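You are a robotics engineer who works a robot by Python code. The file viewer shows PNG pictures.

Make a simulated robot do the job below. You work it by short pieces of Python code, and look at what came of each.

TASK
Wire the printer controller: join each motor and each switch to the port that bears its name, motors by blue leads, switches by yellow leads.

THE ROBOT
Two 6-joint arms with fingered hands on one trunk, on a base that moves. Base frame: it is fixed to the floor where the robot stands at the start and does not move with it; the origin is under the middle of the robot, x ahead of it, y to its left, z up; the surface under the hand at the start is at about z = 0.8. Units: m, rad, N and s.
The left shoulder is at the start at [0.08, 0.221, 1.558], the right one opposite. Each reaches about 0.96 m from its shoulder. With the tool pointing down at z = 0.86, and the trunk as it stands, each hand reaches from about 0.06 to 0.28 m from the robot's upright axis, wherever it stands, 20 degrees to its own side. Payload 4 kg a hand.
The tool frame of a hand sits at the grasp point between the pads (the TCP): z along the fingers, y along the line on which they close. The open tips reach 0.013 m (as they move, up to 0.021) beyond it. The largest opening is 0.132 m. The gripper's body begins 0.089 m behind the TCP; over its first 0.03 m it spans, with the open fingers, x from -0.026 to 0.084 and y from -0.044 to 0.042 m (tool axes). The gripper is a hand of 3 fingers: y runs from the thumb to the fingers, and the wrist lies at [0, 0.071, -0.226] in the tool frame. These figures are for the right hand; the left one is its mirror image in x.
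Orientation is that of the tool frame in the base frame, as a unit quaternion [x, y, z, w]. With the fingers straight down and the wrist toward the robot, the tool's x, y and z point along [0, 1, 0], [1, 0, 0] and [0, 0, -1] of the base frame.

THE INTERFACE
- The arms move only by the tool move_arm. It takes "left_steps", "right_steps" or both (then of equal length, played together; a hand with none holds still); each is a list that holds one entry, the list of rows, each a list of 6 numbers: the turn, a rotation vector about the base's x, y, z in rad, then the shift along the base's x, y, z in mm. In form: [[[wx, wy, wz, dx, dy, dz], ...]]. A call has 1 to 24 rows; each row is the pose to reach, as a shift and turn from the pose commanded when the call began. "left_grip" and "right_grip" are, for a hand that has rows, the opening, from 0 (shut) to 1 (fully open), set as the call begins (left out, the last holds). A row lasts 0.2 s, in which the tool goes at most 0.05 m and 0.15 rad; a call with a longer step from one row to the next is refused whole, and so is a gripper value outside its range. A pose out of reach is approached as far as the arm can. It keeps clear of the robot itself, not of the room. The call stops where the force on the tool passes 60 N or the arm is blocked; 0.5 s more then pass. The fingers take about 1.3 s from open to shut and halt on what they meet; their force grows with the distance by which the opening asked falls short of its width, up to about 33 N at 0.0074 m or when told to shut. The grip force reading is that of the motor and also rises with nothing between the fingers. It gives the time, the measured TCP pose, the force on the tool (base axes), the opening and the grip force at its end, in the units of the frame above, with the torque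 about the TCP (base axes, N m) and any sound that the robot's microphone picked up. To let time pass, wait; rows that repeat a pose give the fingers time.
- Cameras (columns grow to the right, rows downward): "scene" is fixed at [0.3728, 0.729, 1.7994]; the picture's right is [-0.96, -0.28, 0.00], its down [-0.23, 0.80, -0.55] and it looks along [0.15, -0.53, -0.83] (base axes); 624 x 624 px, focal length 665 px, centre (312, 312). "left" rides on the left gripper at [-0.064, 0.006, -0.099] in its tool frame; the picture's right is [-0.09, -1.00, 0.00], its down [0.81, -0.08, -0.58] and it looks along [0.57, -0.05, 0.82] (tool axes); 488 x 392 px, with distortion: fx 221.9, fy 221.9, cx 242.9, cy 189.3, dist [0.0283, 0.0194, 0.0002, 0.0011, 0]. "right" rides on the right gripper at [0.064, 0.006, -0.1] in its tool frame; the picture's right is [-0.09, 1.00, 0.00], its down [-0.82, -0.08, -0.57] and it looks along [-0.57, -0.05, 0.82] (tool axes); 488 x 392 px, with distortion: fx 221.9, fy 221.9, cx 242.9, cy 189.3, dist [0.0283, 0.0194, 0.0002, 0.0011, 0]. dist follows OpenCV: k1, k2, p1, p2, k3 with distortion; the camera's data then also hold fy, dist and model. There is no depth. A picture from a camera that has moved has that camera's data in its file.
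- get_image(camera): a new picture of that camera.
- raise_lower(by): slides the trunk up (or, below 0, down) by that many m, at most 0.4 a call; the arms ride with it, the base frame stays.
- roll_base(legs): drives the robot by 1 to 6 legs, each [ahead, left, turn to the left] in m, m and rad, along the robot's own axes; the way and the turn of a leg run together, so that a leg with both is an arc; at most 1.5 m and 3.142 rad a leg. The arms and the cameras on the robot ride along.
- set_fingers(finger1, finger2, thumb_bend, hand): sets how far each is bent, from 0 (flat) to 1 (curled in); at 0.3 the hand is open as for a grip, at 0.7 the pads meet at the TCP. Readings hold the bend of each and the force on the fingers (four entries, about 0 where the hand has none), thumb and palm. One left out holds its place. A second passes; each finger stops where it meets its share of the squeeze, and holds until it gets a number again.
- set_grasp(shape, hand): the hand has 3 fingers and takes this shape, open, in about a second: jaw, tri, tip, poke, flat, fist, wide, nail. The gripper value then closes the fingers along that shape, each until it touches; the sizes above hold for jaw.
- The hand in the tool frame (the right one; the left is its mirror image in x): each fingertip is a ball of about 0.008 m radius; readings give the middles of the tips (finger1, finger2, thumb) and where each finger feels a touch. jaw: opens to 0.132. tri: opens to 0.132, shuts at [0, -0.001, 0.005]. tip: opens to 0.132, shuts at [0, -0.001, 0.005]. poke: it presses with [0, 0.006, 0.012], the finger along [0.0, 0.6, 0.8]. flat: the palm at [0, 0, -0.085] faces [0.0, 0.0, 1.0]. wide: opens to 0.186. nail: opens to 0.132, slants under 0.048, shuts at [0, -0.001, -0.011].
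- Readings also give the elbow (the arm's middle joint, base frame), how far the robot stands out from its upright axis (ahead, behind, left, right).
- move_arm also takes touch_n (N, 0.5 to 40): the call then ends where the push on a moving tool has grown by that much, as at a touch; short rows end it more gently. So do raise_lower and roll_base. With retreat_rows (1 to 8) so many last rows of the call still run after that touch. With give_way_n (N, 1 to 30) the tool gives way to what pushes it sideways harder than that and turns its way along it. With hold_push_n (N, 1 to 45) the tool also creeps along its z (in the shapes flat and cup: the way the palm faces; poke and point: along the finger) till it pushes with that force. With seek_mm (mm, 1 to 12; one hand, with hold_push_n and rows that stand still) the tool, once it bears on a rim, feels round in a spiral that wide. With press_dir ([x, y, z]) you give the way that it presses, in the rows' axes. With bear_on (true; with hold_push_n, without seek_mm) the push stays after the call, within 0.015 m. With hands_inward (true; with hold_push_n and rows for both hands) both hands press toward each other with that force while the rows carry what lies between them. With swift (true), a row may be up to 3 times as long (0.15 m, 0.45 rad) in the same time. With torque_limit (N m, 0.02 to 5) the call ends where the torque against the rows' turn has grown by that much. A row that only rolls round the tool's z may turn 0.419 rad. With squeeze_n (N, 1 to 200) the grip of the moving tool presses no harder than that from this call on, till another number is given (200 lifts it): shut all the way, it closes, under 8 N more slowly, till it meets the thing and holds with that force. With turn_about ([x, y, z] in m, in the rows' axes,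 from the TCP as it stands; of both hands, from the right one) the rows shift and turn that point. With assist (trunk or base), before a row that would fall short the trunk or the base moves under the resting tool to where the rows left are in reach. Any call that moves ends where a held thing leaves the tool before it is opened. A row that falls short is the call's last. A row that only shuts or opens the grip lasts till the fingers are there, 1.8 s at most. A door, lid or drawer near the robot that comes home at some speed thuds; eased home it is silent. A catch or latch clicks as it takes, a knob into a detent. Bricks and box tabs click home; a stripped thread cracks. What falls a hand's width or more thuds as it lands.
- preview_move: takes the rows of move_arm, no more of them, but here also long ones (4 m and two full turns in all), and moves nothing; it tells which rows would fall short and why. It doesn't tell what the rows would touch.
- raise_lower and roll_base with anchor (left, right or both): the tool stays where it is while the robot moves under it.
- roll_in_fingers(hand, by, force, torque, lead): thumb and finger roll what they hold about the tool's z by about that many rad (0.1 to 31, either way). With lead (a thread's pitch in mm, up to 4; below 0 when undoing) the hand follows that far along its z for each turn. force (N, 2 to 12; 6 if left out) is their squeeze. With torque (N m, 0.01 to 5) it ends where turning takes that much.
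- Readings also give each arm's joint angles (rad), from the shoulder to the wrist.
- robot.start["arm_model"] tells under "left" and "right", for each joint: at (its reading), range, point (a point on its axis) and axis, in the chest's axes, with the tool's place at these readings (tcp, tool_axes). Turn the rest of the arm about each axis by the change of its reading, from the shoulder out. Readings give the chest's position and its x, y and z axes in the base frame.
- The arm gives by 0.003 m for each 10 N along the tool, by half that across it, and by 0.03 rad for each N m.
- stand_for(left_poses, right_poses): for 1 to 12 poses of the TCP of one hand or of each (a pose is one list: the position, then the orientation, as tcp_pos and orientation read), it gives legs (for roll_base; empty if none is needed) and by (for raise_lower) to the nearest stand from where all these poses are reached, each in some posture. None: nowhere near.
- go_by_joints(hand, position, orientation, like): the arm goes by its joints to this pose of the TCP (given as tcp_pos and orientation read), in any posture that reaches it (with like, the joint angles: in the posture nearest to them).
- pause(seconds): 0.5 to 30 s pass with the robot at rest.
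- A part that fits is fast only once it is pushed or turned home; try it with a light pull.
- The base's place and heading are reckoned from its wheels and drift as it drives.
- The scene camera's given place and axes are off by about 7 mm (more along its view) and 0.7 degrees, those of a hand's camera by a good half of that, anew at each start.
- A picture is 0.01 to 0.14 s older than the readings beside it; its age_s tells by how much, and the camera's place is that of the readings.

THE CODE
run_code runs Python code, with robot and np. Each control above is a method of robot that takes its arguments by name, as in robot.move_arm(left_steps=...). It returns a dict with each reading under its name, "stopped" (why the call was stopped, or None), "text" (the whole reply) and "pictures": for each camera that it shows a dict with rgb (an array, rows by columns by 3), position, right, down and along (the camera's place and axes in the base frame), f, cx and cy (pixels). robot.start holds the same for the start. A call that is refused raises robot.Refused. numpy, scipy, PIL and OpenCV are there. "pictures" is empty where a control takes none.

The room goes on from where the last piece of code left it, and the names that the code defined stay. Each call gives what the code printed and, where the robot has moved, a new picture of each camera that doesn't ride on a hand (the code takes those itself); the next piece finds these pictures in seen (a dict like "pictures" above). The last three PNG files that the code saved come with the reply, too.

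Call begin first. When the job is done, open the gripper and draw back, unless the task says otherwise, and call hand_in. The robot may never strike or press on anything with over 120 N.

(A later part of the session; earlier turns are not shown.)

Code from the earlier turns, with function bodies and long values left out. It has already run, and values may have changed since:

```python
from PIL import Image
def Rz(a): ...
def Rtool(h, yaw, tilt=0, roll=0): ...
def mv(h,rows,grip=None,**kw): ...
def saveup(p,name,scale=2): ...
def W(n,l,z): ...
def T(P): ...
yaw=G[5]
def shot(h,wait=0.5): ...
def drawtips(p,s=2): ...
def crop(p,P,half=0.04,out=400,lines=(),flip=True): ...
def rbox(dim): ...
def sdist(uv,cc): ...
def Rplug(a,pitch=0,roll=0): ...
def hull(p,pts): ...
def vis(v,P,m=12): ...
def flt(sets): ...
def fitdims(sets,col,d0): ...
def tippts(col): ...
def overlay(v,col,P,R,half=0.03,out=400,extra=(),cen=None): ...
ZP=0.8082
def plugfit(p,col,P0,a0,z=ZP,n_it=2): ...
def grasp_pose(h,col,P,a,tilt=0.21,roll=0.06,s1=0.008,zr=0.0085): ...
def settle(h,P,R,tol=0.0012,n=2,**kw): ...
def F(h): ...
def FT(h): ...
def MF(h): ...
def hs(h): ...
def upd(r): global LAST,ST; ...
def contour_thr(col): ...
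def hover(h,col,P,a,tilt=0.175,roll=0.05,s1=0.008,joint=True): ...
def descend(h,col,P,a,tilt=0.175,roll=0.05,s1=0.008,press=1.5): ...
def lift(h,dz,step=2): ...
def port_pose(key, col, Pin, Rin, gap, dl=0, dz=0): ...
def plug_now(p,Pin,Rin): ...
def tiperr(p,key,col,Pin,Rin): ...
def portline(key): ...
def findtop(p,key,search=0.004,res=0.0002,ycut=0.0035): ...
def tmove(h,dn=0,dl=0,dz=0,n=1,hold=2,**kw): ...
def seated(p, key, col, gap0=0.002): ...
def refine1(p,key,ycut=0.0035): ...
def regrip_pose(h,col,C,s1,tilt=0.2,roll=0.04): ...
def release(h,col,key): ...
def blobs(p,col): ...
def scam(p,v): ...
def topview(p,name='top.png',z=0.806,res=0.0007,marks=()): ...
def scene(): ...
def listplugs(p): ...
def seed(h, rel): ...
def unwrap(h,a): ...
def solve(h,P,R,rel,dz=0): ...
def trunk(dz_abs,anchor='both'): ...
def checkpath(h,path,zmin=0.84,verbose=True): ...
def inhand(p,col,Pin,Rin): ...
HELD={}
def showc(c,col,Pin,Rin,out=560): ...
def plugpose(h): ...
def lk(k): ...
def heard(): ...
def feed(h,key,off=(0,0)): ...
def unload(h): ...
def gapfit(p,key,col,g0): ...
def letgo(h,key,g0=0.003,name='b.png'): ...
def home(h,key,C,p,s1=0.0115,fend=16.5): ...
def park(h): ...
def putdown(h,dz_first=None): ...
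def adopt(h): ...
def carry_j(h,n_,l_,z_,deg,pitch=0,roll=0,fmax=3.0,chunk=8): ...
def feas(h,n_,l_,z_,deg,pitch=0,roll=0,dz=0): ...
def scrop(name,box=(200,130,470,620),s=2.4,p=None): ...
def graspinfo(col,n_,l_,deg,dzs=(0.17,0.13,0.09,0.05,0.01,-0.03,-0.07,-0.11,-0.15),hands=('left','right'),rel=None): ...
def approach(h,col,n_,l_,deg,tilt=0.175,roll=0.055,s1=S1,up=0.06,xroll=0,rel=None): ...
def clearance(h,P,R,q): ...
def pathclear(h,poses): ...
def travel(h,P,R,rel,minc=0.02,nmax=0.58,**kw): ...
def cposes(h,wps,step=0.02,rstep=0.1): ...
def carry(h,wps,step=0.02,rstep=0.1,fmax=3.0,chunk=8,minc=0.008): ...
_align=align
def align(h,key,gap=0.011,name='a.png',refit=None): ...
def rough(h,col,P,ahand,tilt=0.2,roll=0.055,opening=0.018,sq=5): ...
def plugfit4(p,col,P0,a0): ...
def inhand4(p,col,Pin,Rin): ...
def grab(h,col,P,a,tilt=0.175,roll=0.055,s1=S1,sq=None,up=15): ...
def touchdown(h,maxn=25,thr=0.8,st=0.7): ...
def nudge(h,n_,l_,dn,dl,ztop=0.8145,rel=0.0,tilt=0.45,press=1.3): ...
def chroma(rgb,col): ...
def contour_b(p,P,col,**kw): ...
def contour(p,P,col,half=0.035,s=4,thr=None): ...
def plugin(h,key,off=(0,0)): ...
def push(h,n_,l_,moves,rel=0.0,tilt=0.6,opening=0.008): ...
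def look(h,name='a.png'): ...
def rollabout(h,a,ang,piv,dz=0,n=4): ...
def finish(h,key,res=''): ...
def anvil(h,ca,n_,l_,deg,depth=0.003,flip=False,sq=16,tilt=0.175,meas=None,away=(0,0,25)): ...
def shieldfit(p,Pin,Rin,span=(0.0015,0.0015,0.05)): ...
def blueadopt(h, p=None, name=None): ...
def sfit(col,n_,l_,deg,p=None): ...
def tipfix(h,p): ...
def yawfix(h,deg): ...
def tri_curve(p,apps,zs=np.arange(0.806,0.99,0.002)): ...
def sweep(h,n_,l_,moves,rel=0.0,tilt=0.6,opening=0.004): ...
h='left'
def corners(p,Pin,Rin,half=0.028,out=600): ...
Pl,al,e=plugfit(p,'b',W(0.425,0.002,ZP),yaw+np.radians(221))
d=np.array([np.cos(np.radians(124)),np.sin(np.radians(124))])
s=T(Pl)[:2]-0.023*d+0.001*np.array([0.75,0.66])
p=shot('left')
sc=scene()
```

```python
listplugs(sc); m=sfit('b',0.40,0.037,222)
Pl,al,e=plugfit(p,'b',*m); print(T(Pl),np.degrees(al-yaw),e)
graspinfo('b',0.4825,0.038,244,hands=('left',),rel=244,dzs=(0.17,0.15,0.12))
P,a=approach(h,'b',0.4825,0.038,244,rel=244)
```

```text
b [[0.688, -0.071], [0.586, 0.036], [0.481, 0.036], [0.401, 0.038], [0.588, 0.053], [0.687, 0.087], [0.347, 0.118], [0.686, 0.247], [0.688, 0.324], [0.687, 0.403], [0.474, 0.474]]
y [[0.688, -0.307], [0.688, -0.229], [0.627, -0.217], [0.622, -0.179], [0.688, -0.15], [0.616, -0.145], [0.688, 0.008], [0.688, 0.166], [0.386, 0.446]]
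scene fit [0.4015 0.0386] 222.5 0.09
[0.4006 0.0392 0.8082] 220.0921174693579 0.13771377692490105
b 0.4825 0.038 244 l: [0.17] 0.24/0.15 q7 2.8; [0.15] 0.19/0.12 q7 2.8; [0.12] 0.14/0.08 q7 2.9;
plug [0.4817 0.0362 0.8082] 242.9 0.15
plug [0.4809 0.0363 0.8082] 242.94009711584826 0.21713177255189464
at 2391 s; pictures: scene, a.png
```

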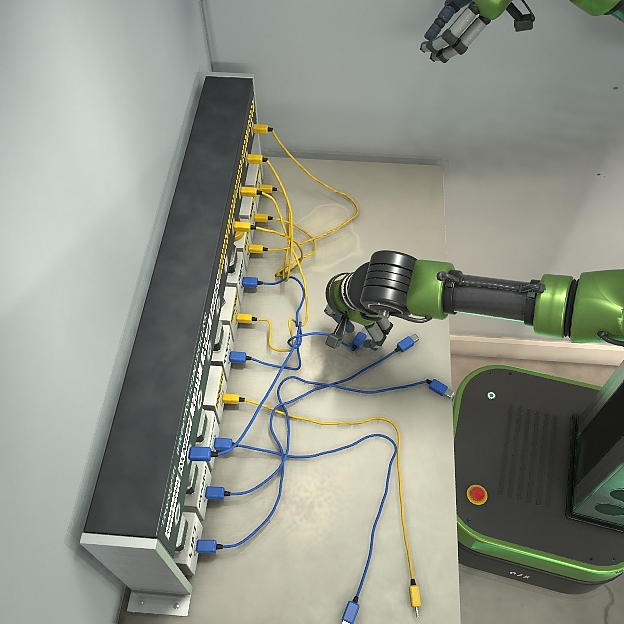

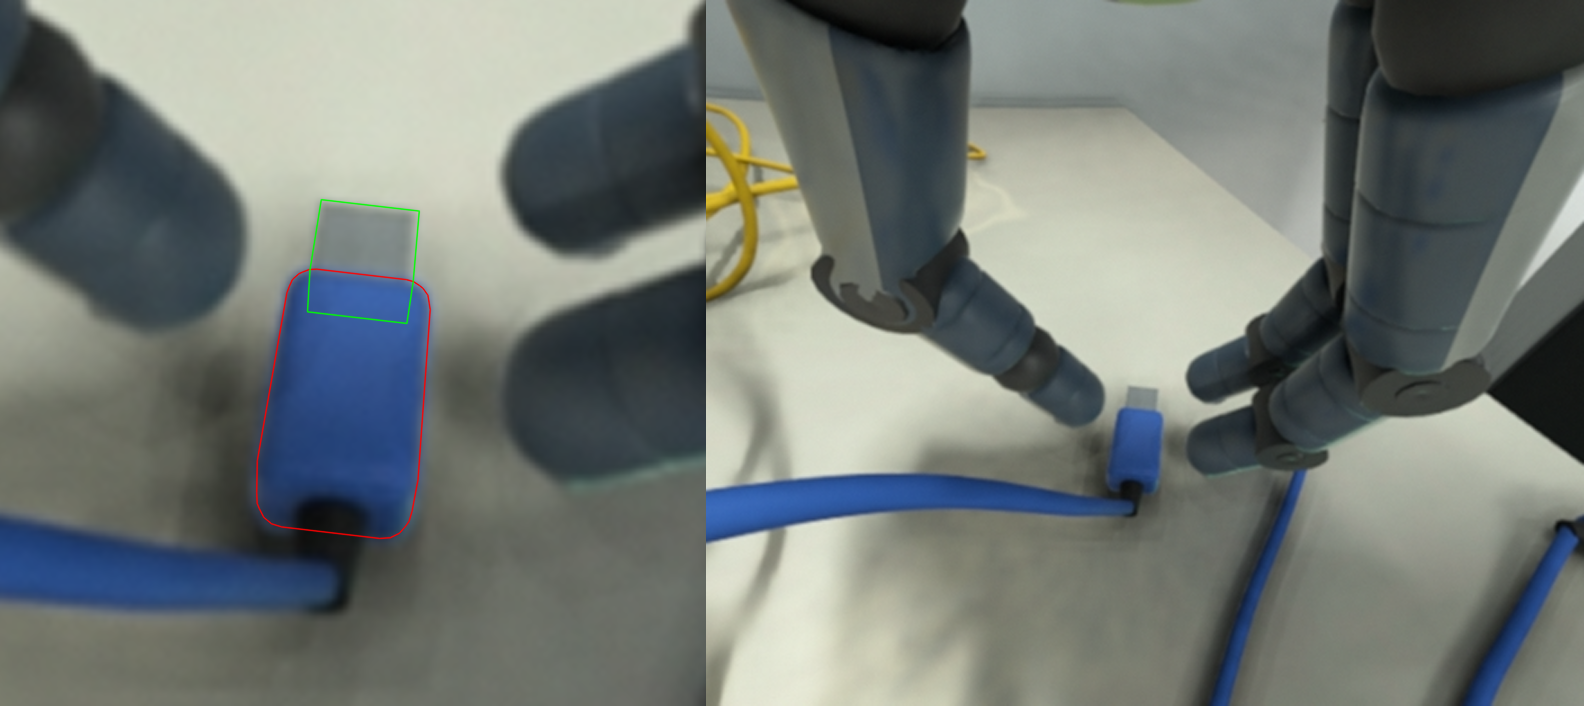

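```python
ok=grab(h,'b',P,a,up=20); print(ok)
if ok:
    adopt(h); H=HELD[h]; H['rel']=np.radians(243); p=look(h)
```

```text
down: z-err -0.3 [0.0, 0.0, 0.0, 0.0, 2.6, 0.1] [None, None, [-0.0049, -0.0222, 0.0148]]
Pin [ 1.7218 -1.4357  8.6741] off [-0.2034  0.1621 -0.2387] dyaw 0.7 pitch -8.7 0.26
Pin [ 1.6942 -1.8897  8.1965] pitch -7.8 [0.2, 0.0, 0.1, 0.0, 2.0, 0.0]
0.0155 [2.0, 2.0, 0.1, 0.0, 3.9, 0.0] [[-0.012, 0.0082, 0.0057], [0.0108, 0.0067, 0.0045], [-0.0001, -0.0092, 0.0044]]
moved in hand [ -1.4577  -0.8333   0.907  -15.583    0.405 ]
True
in hand [-0.0191  0.0052  0.0178  0.3618] [1.9, 2.0, 0.1, 0.0, 3.8, 0.0] 0.0155
at 2404 s; pictures: scene, b.png, a.png
```

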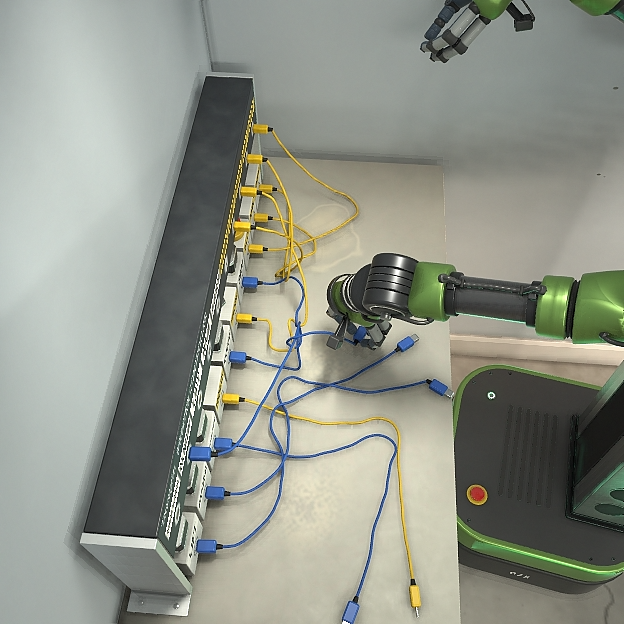

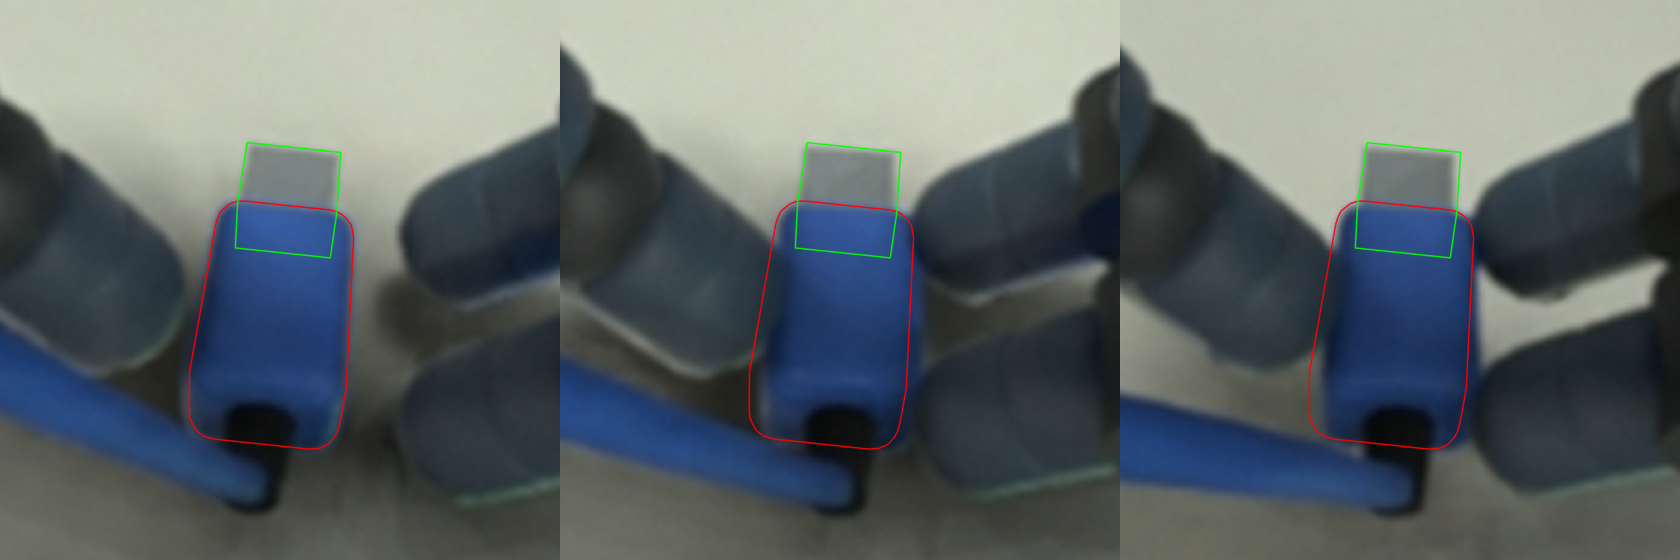

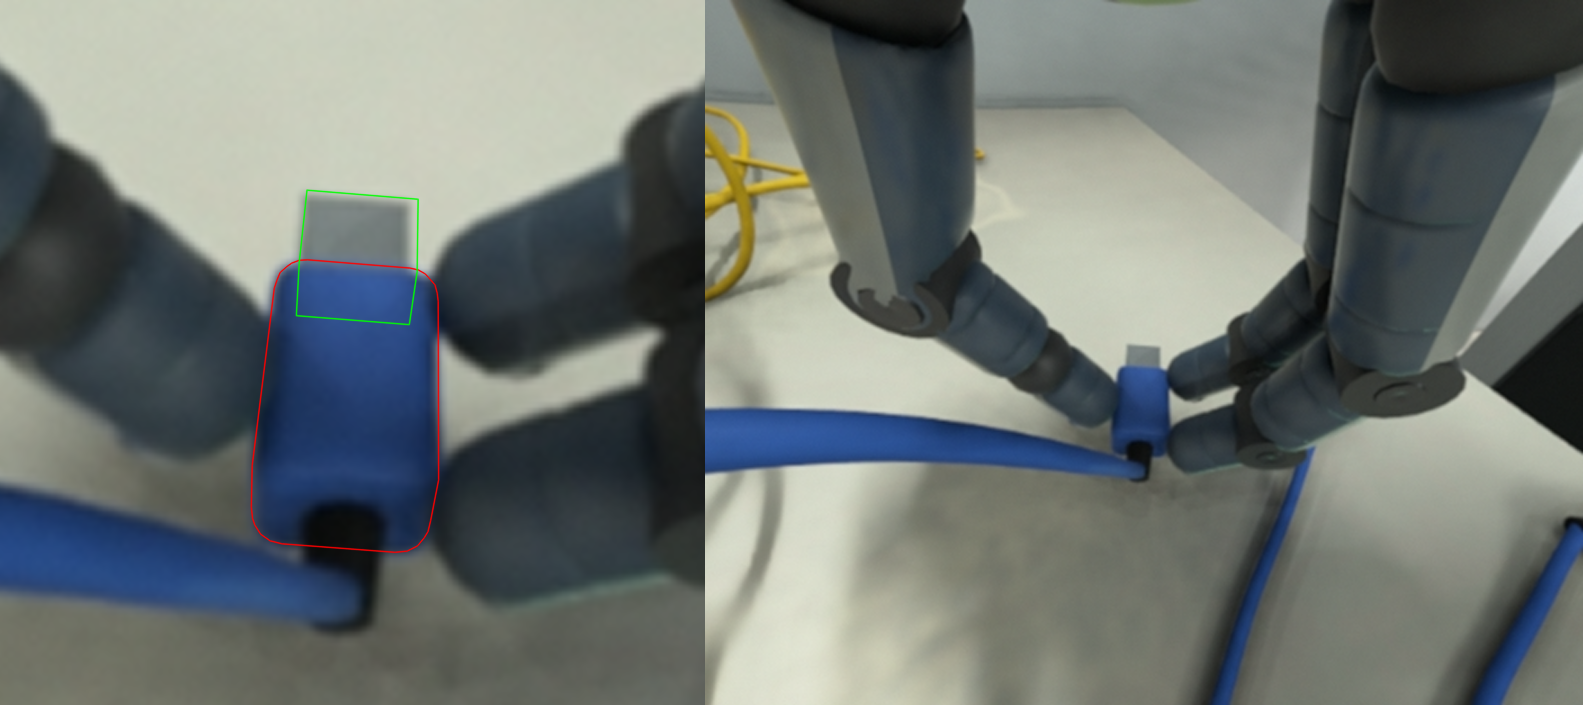

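```python
mv(h,[[0]*6]*5,grip=0,squeeze_n=7); p=look(h,'b.png'); print(LAST.get('left_touch'))
ok=carry(h,[(0.465,0.05,0.83,205,0,0),(0.45,0.065,0.83,205,0,0)],step=0.008,chunk=4)
upd(robot.pause(seconds=0.6)); print(T(MF(h)))
p=look(h); print(LAST.get('left_touch'))
```

```text
in hand [-0.0698 -0.2485  0.197   0.2891] [2.2, 2.4, 0.1, 0.1, 4.4, 0.0] 0.0155
[[-0.0127, 0.0087, 0.004], [0.0106, 0.0075, 0.006], [-0.0007, -0.009, 0.0039]]
carried; joint margin 0.34, clearance 0.060 table, max force 1.5
[-0.006   0.0215  0.17  ]
in hand [-0.0897 -0.0978  1.2428  0.4094] [1.7, 2.3, 0.0, 0.0, 4.0, 0.0] 0.0154
[[-0.0116, 0.0073, 0.0058], [0.0105, 0.0074, 0.0049], [0.0002, -0.008, 0.0034]]
at 2410 s; pictures: scene, b.png, a.png
```

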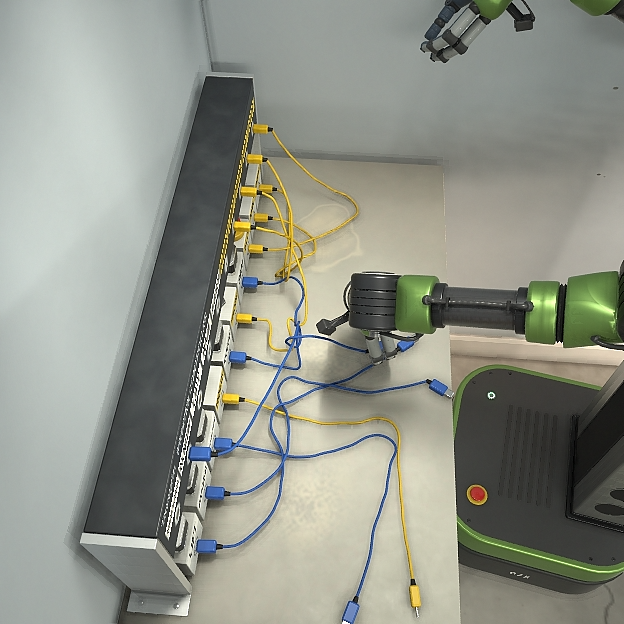

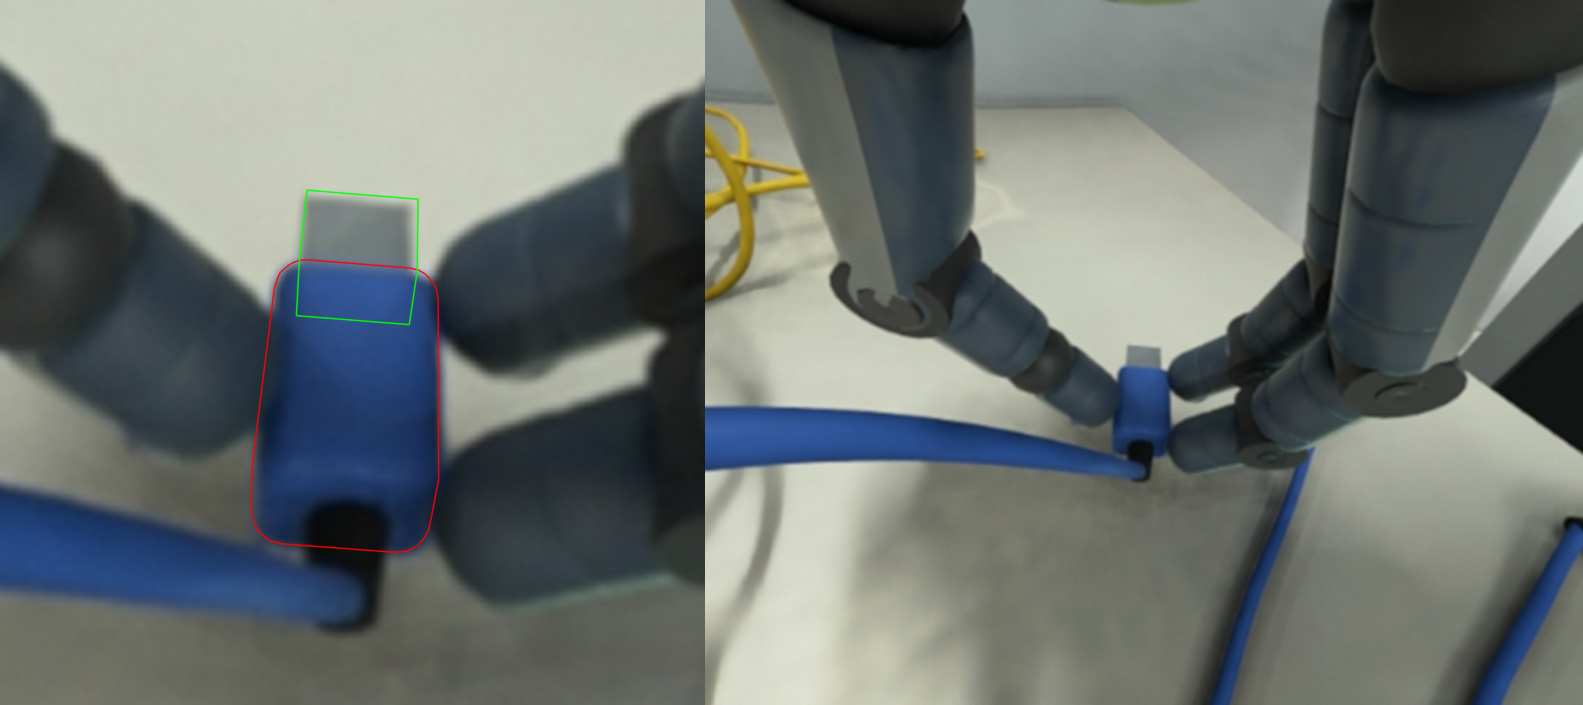

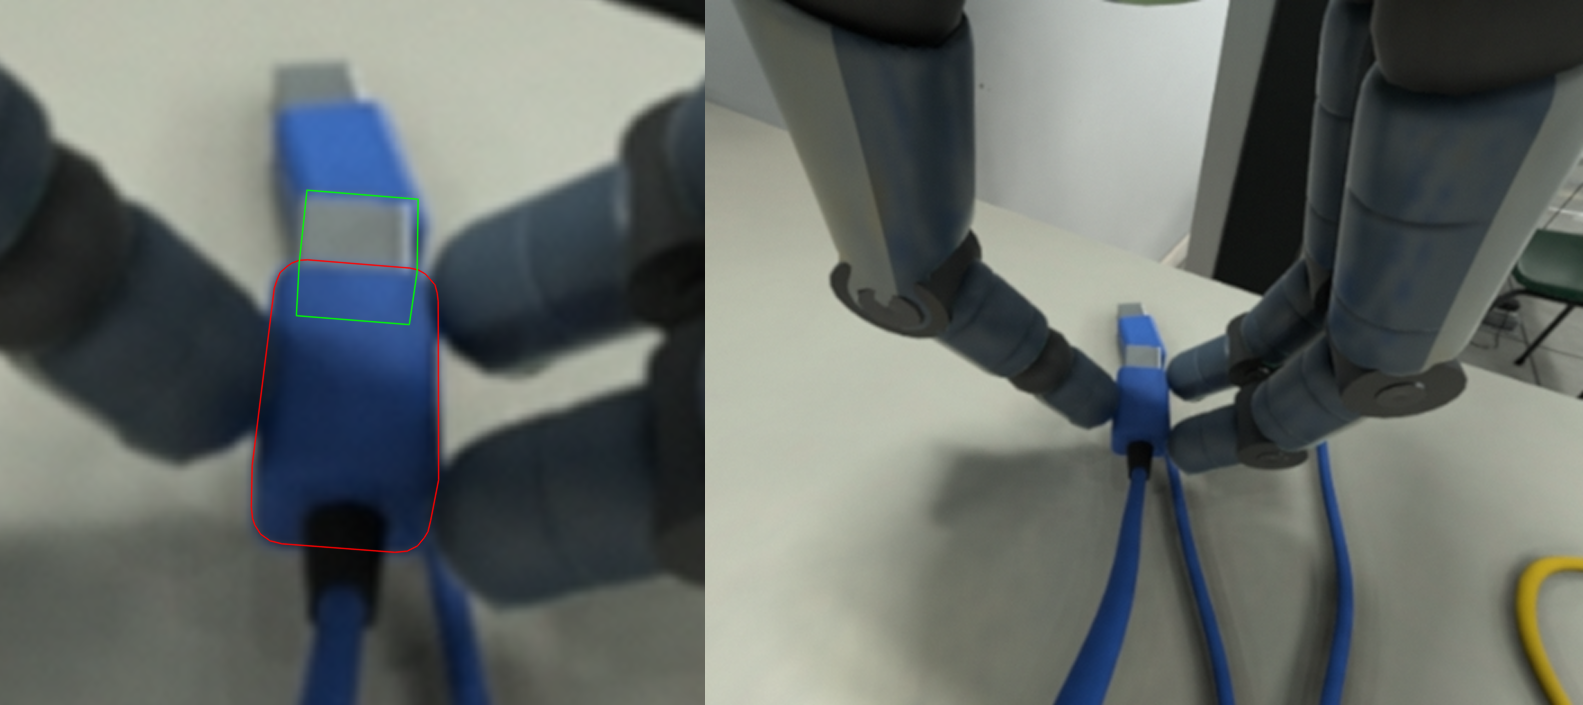

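```python
for wp in [(0.43,0.055,0.832,210,0,0),(0.412,0.046,0.832,216,0,0),(0.4006,0.0392,0.831,220,0,0)]:
    ok=carry(h,[wp],step=0.005,chunk=4,fmax=2.5); upd(robot.pause(seconds=0.6)); p=look(h); print(T(MF(h)))
    x=inhand(p,'b',H['Pin'],H['Rin'])[1]
    if not ok or np.linalg.norm(MF(h))>1.6 or abs(x[0])>2 or abs(x[2])>6: break
sc=scene(); scrop('b.png',(250,260,480,460),5)
```

```text
carried; joint margin 0.88, clearance 0.063 table, max force 1.2
in hand [-0.3733  0.1361  0.8741  0.5965] [1.6, 2.3, 0.0, 0.0, 4.1, 0.0] 0.0154
[ 0.158   0.1325 -0.42  ]
carried; joint margin 0.79, clearance 0.064 table, max force 1.3
in hand [-0.1462 -0.0509  0.4351  0.2584] [1.6, 2.4, 0.0, 0.0, 4.0, 0.1] 0.0154
[ 0.1401 -0.1187 -0.23  ]
carried; joint margin 0.70, clearance 0.063 table, max force 0.9
in hand [-0.6009 -0.0744  0.063   0.469 ] [1.6, 2.3, 0.0, 0.0, 4.3, 0.1] 0.0154
[0.6532 0.2712 0.48  ]
at 2418 s; pictures: scene, a.png, b.png
```

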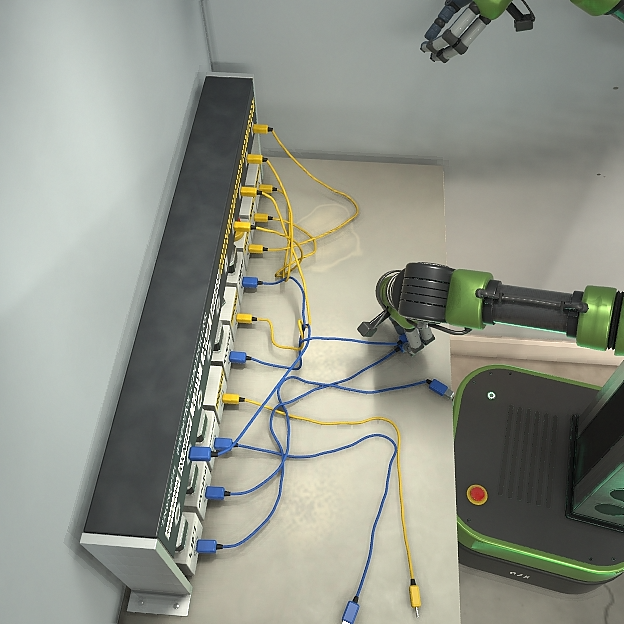

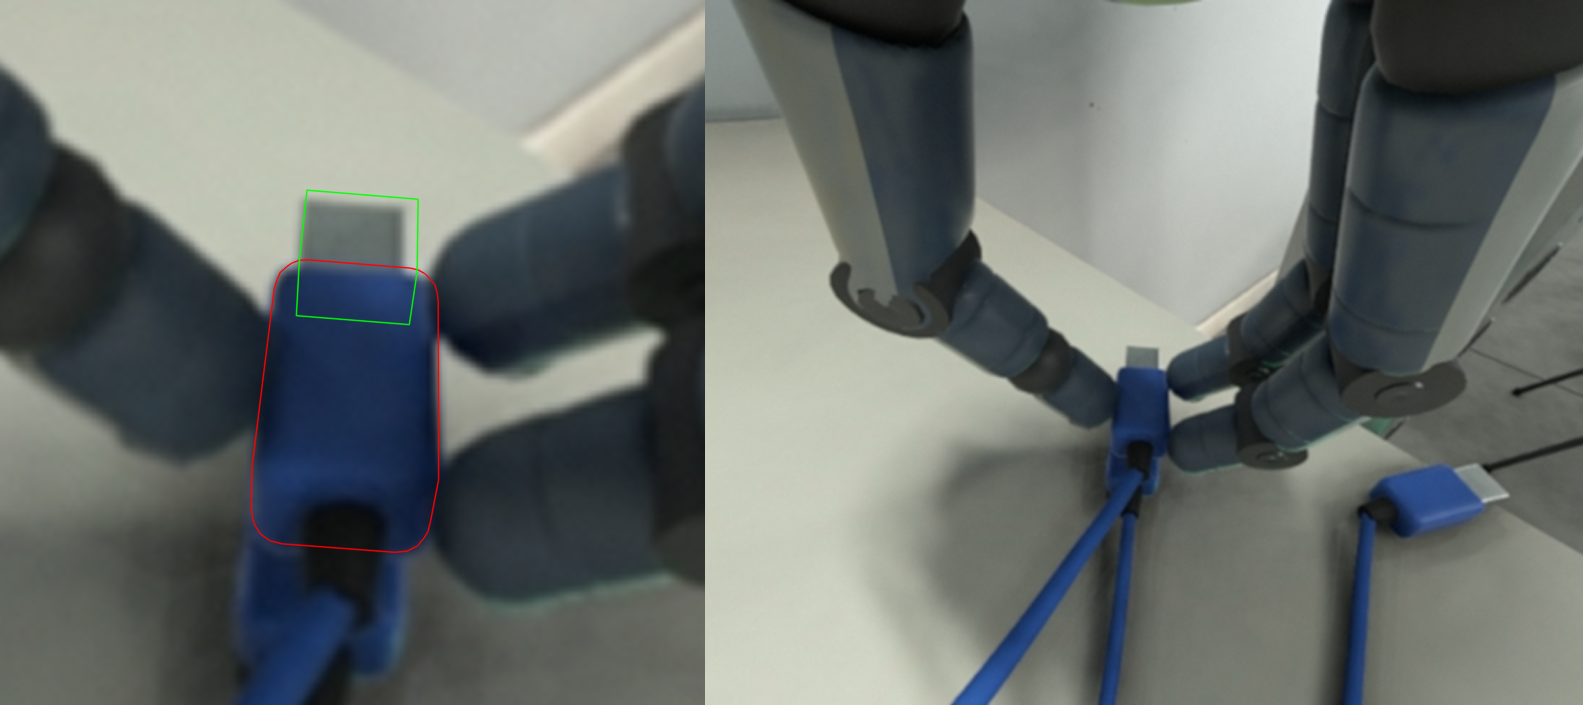

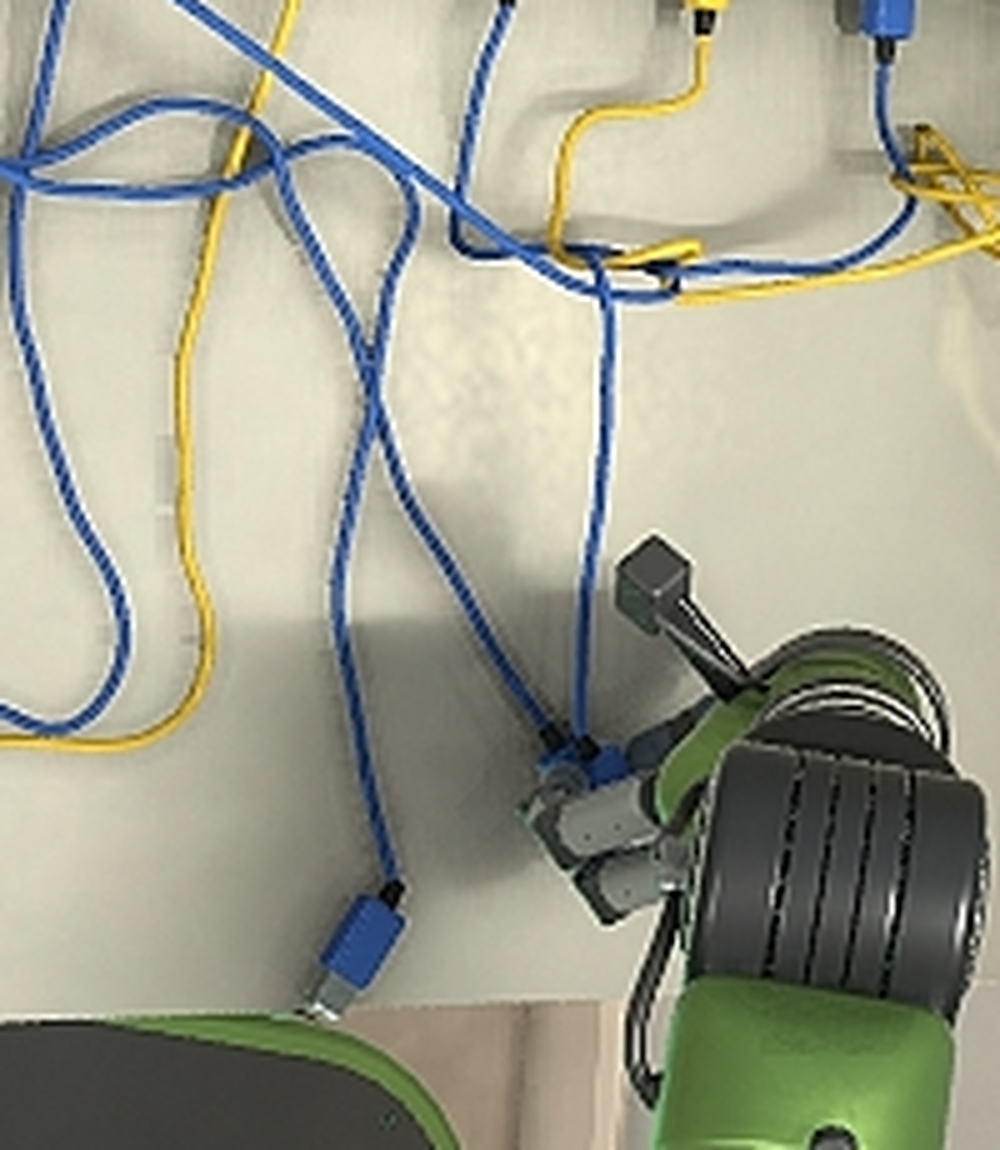

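```python
ok=anvil(h,'b',0,0,0,meas=(Pl,al),away=(30,10,20)); print(ok)
H=HELD[h]; Pn,Rn=blueadopt(h,name='b.png'); print(Pn*1000,H['Pin']*1000,np.degrees(H['rel']))
```

```text
-0.9:2.0 -1.3:3.0 -3.0:3.8 -3.4:3.5 [1.3, 2.2, 0.1, 0.0, 3.8, 0.0] [[-0.0125, 0.0071, 0.0052], [0.0115, 0.0074, 0.0042], [-0.0001, -0.0093, 0.0036]]
Pin [ 2.1725 -0.8721  5.6198] was [ 1.7032 -0.9803  8.2484] fz 0.92
0.0142 [4.8, 4.8, 0.0, 0.1, 9.6, 0.0] [[-0.0123, 0.0086, 0.0054], [0.0117, 0.0068, 0.0046], [-0.0008, -0.009, 0.0047]]
fit4 [-0.7343 -0.4386 -0.3509  0.8384  0.2867]
fit [-0.7644 -0.4658 -0.5384  0.2522]
True
body fit [0.   0.   0.   0.25] tip shift -1.0 0.75 yaw 2.4 score 31.1
[ 0.4745 -0.2874  5.3407] [ 1.4405 -0.3685  5.5099] 220.0
at 2431 s; pictures: scene, c.png, b.png
```

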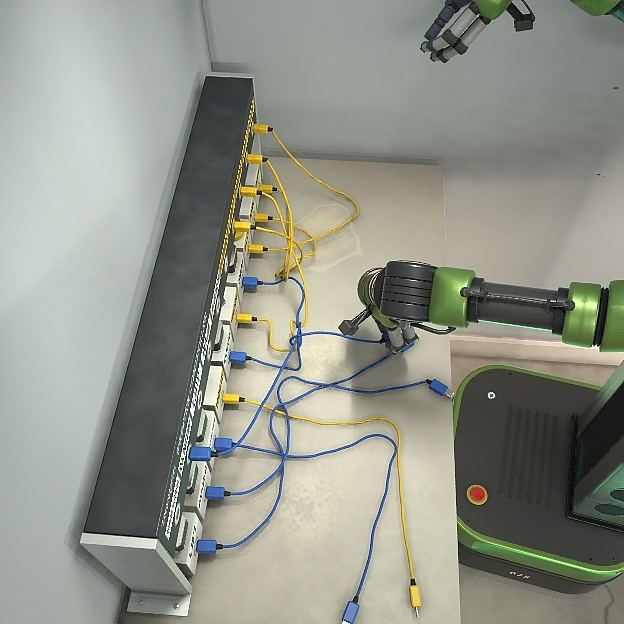

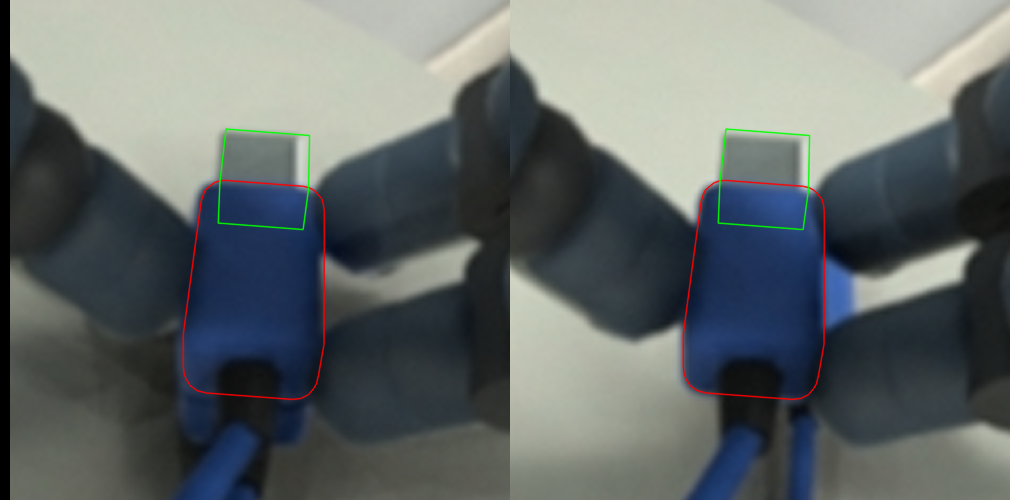

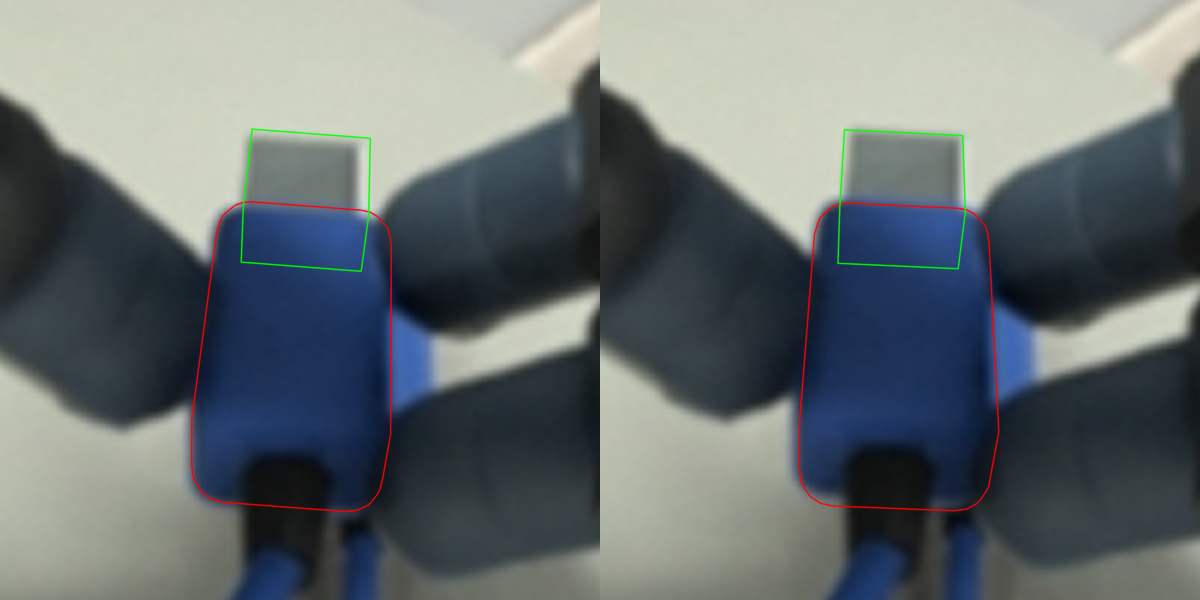

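```python
H['Pin']=(H['Pin']+Pn)/2; H['Rin']=H['Rin']@Rz(np.radians(1.0))
mv(h,[[0]*6]*4,grip=0,squeeze_n=22); H['sq']=22; p=look(h); H['ref']=p
ok=carry(h,[(0.46,0.09,0.875,175,0,0),(0.50,0.14,0.915,125,0,-15),(0.545,0.17,0.955,70,0,-25)],step=0.012,chunk=4)
upd(robot.pause(seconds=0.6)); print(T(MF(h))); p=look(h)
sc=scene(); scrop('b.png',(200,180,480,460),4)
```

```text
in hand [ 0.6008 -0.1402 -1.4323  0.246 ] [6.7, 7.2, 0.1, 0.0, 13.9, 0.0] 0.0144
carried; joint margin 0.04, clearance 0.086 table, max force 1.0
[-0.3714 -0.183  -0.01  ]
in hand [ 0.2755  0.3189 -0.6108  0.2644] [6.6, 7.2, 0.0, 0.0, 13.9, 0.0] 0.0139
at 2444 s; pictures: scene, a.png, b.png
```

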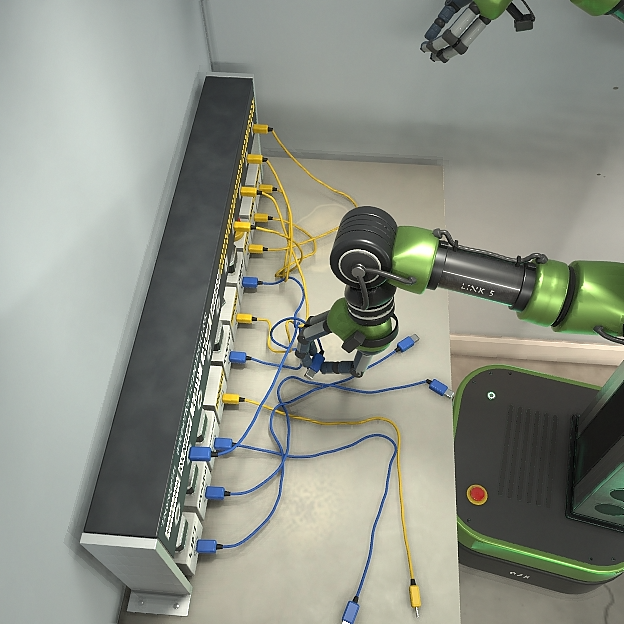

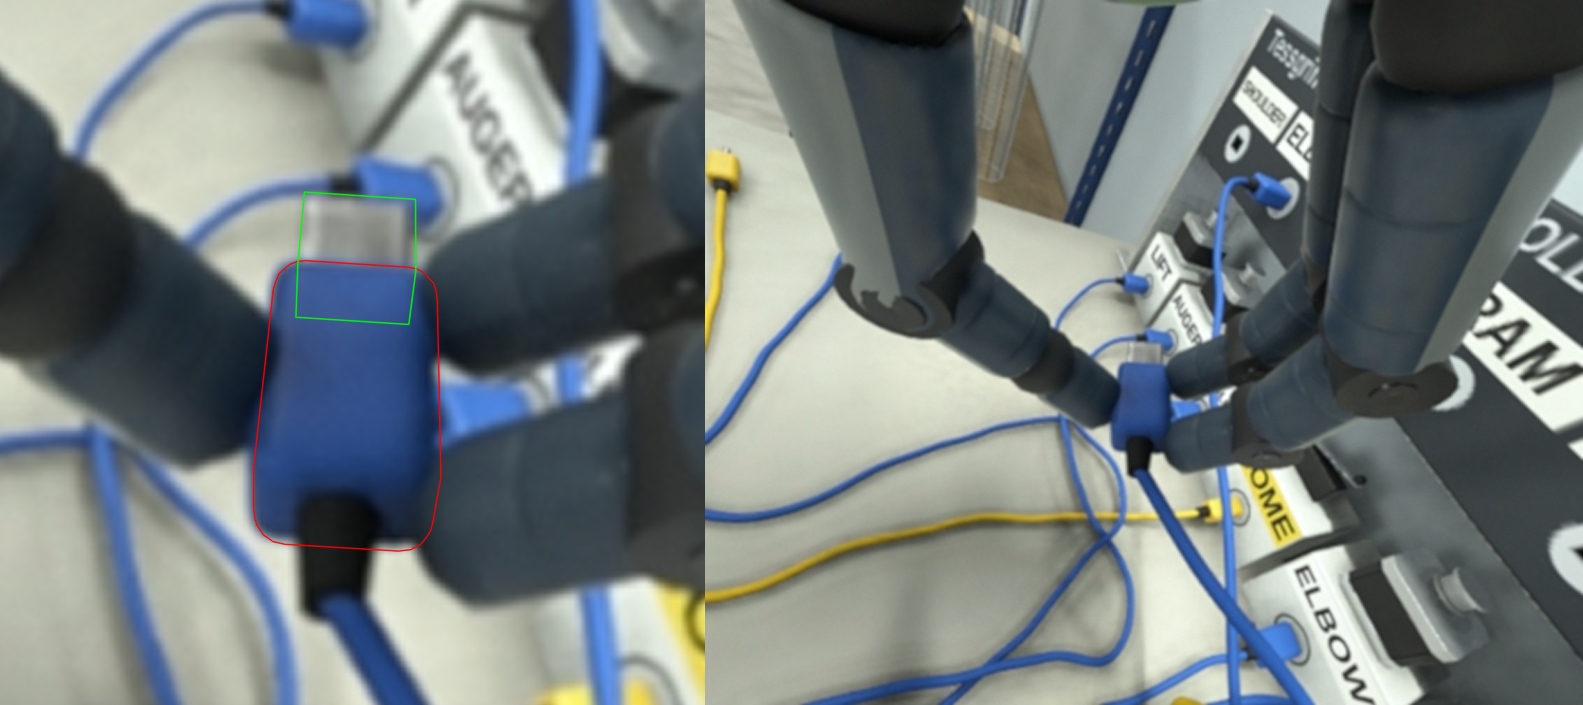

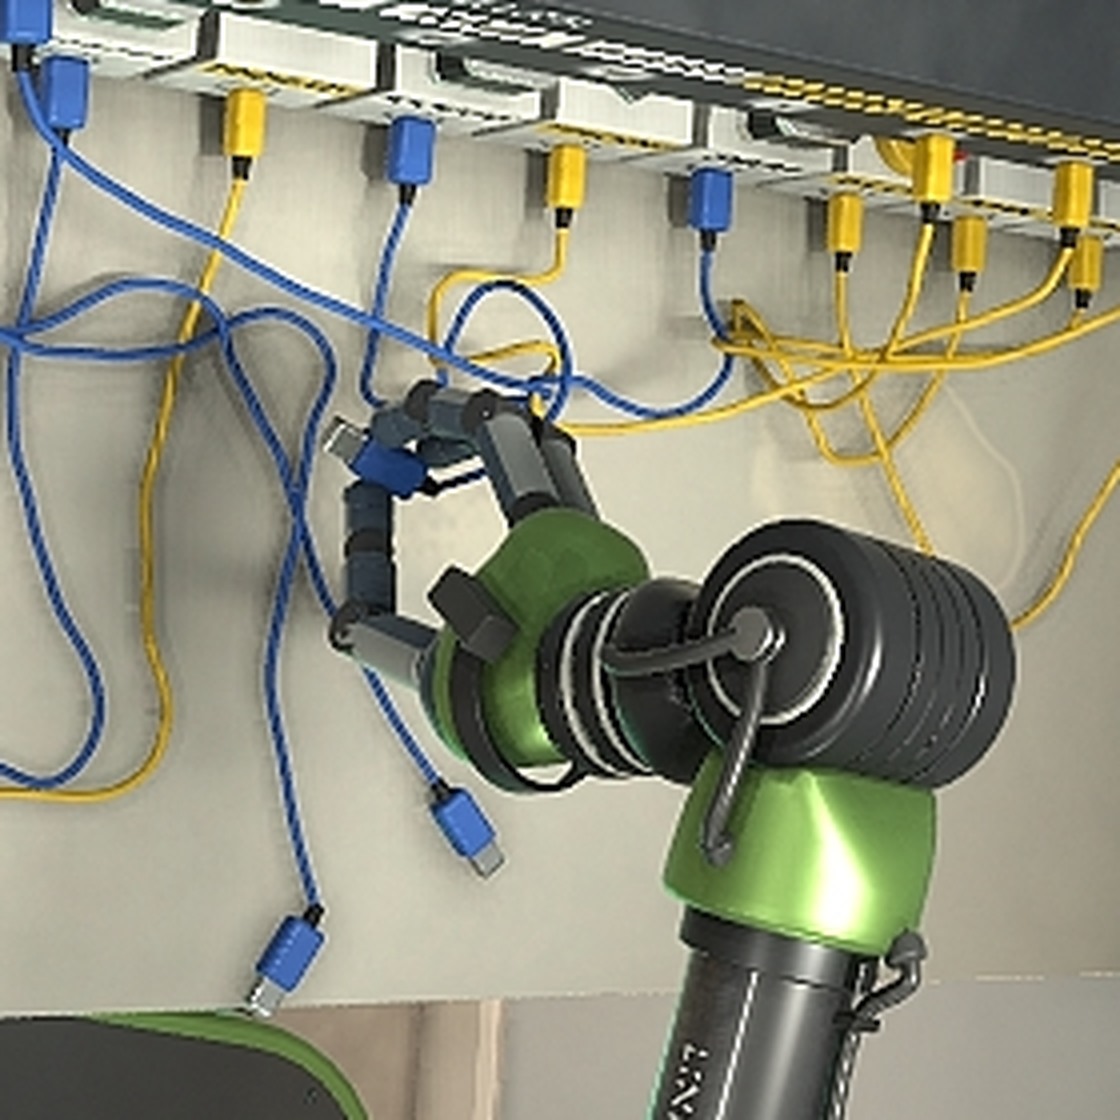

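```python
ok=carry(h,[(0.58,0.174,0.972,30,0,-12),(0.61,0.174,0.978,0,0,0),(0.645,0.174,0.98,0,0,0)],step=0.012,chunk=4)
upd(robot.pause(seconds=0.6)); print(T(MF(h))); p=look(h,'b.png')
r4=inhand4(p,'b',H['Pin'],H['Rin']); print(r4[1]); print(shieldfit(p,H['Pin'],H['Rin']))
Image.fromarray(np.hstack([corners(H['ref'],H['Pin'],H['Rin']),corners(p,H['Pin'],H['Rin']),corners(p,*r4[0])])).save('a.png')
```

```text
carried; joint margin 0.14, clearance 0.035 panel, max force 1.5
[ 0.0784 -0.2799  0.14  ]
in hand [-0.1666  0.421  -1.0277  0.2277] [6.8, 7.2, 0.0, 0.0, 13.9, 0.0] 0.0138
[ 0.1846  0.4585 -1.0895  3.0205  0.2111]
(np.float32(27.342924), np.float64(-0.00025), np.float64(0.0))
at 2451 s; pictures: scene, b.png, a.png
```

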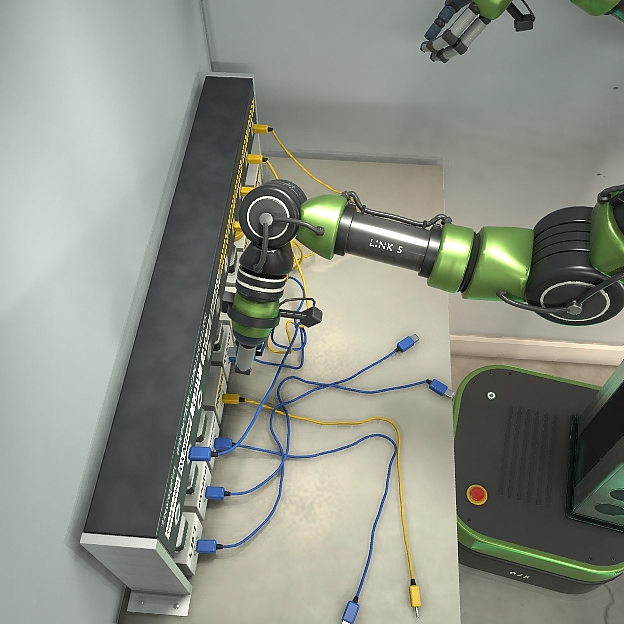

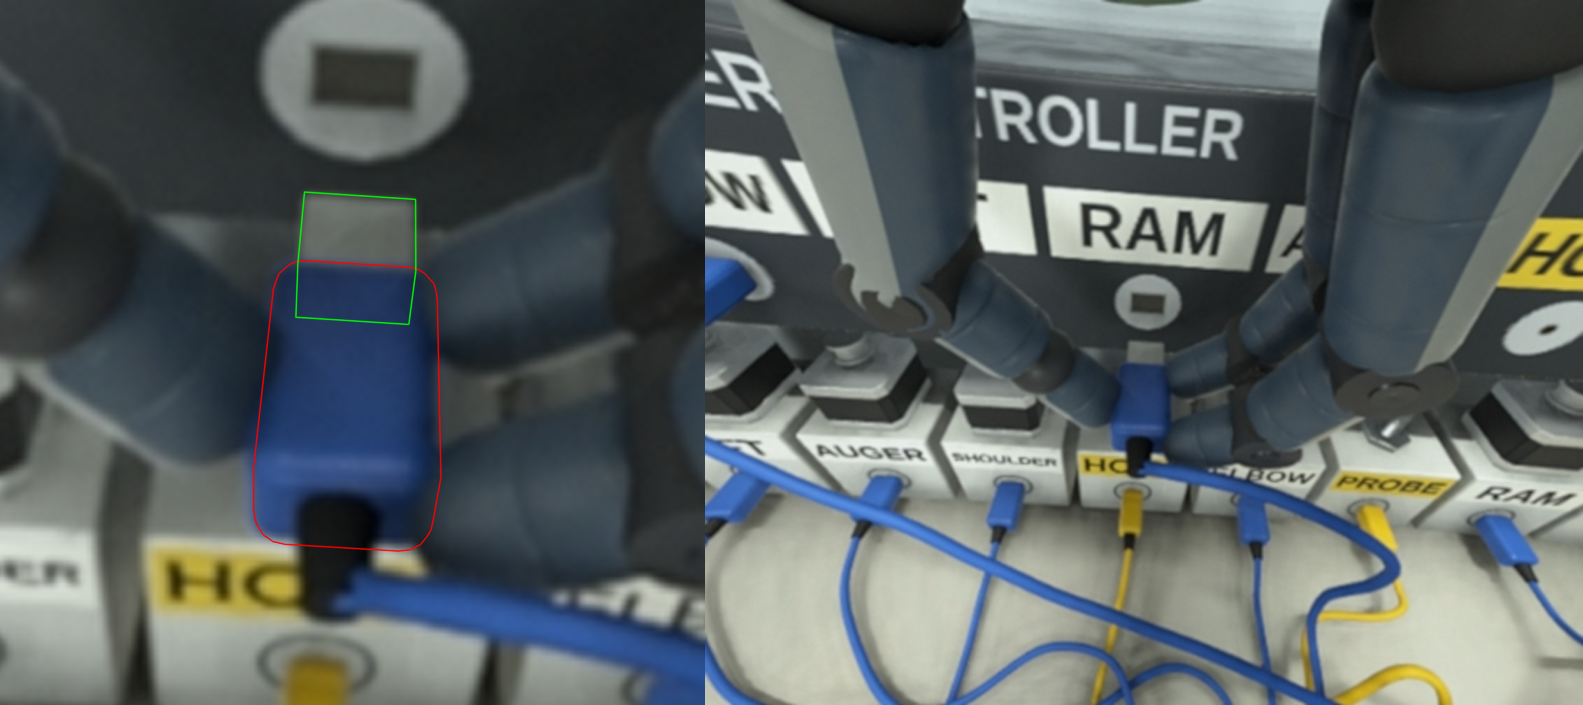

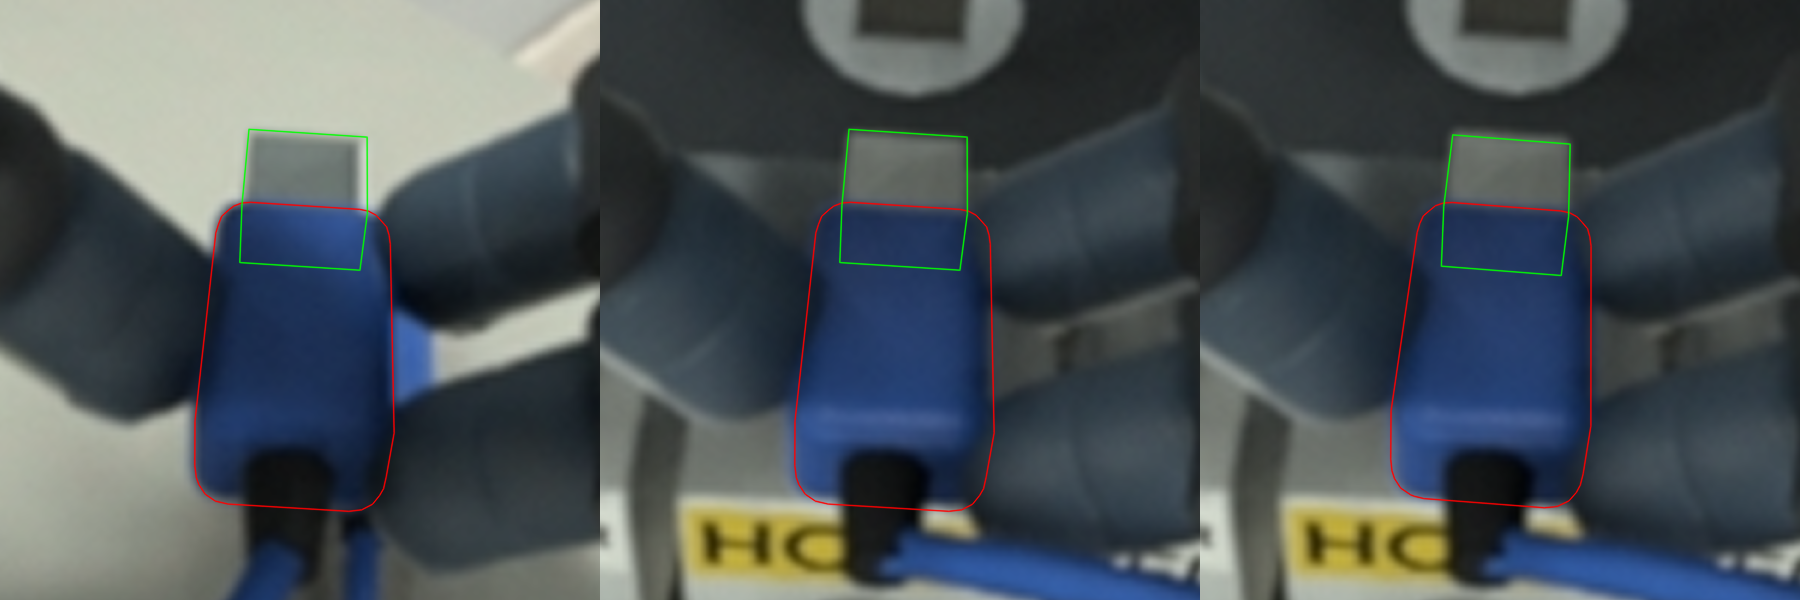

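```python
yawfix(h,-2.0); H['ref']=p
key=('U',3); p=_align(h,key)
```

```text
in-hand fit [-0.36 -0.22  0.73  0.31] at pick [-0.17 -0.25  0.97  0.23]
tip [-13.0741  -0.1564  -0.8233] [ 0.1349 -0.1114  0.274 ] 0.9332932 [-0.0001 -0.0001 -0.0001]
at 2453 s; pictures: scene, a.png
```

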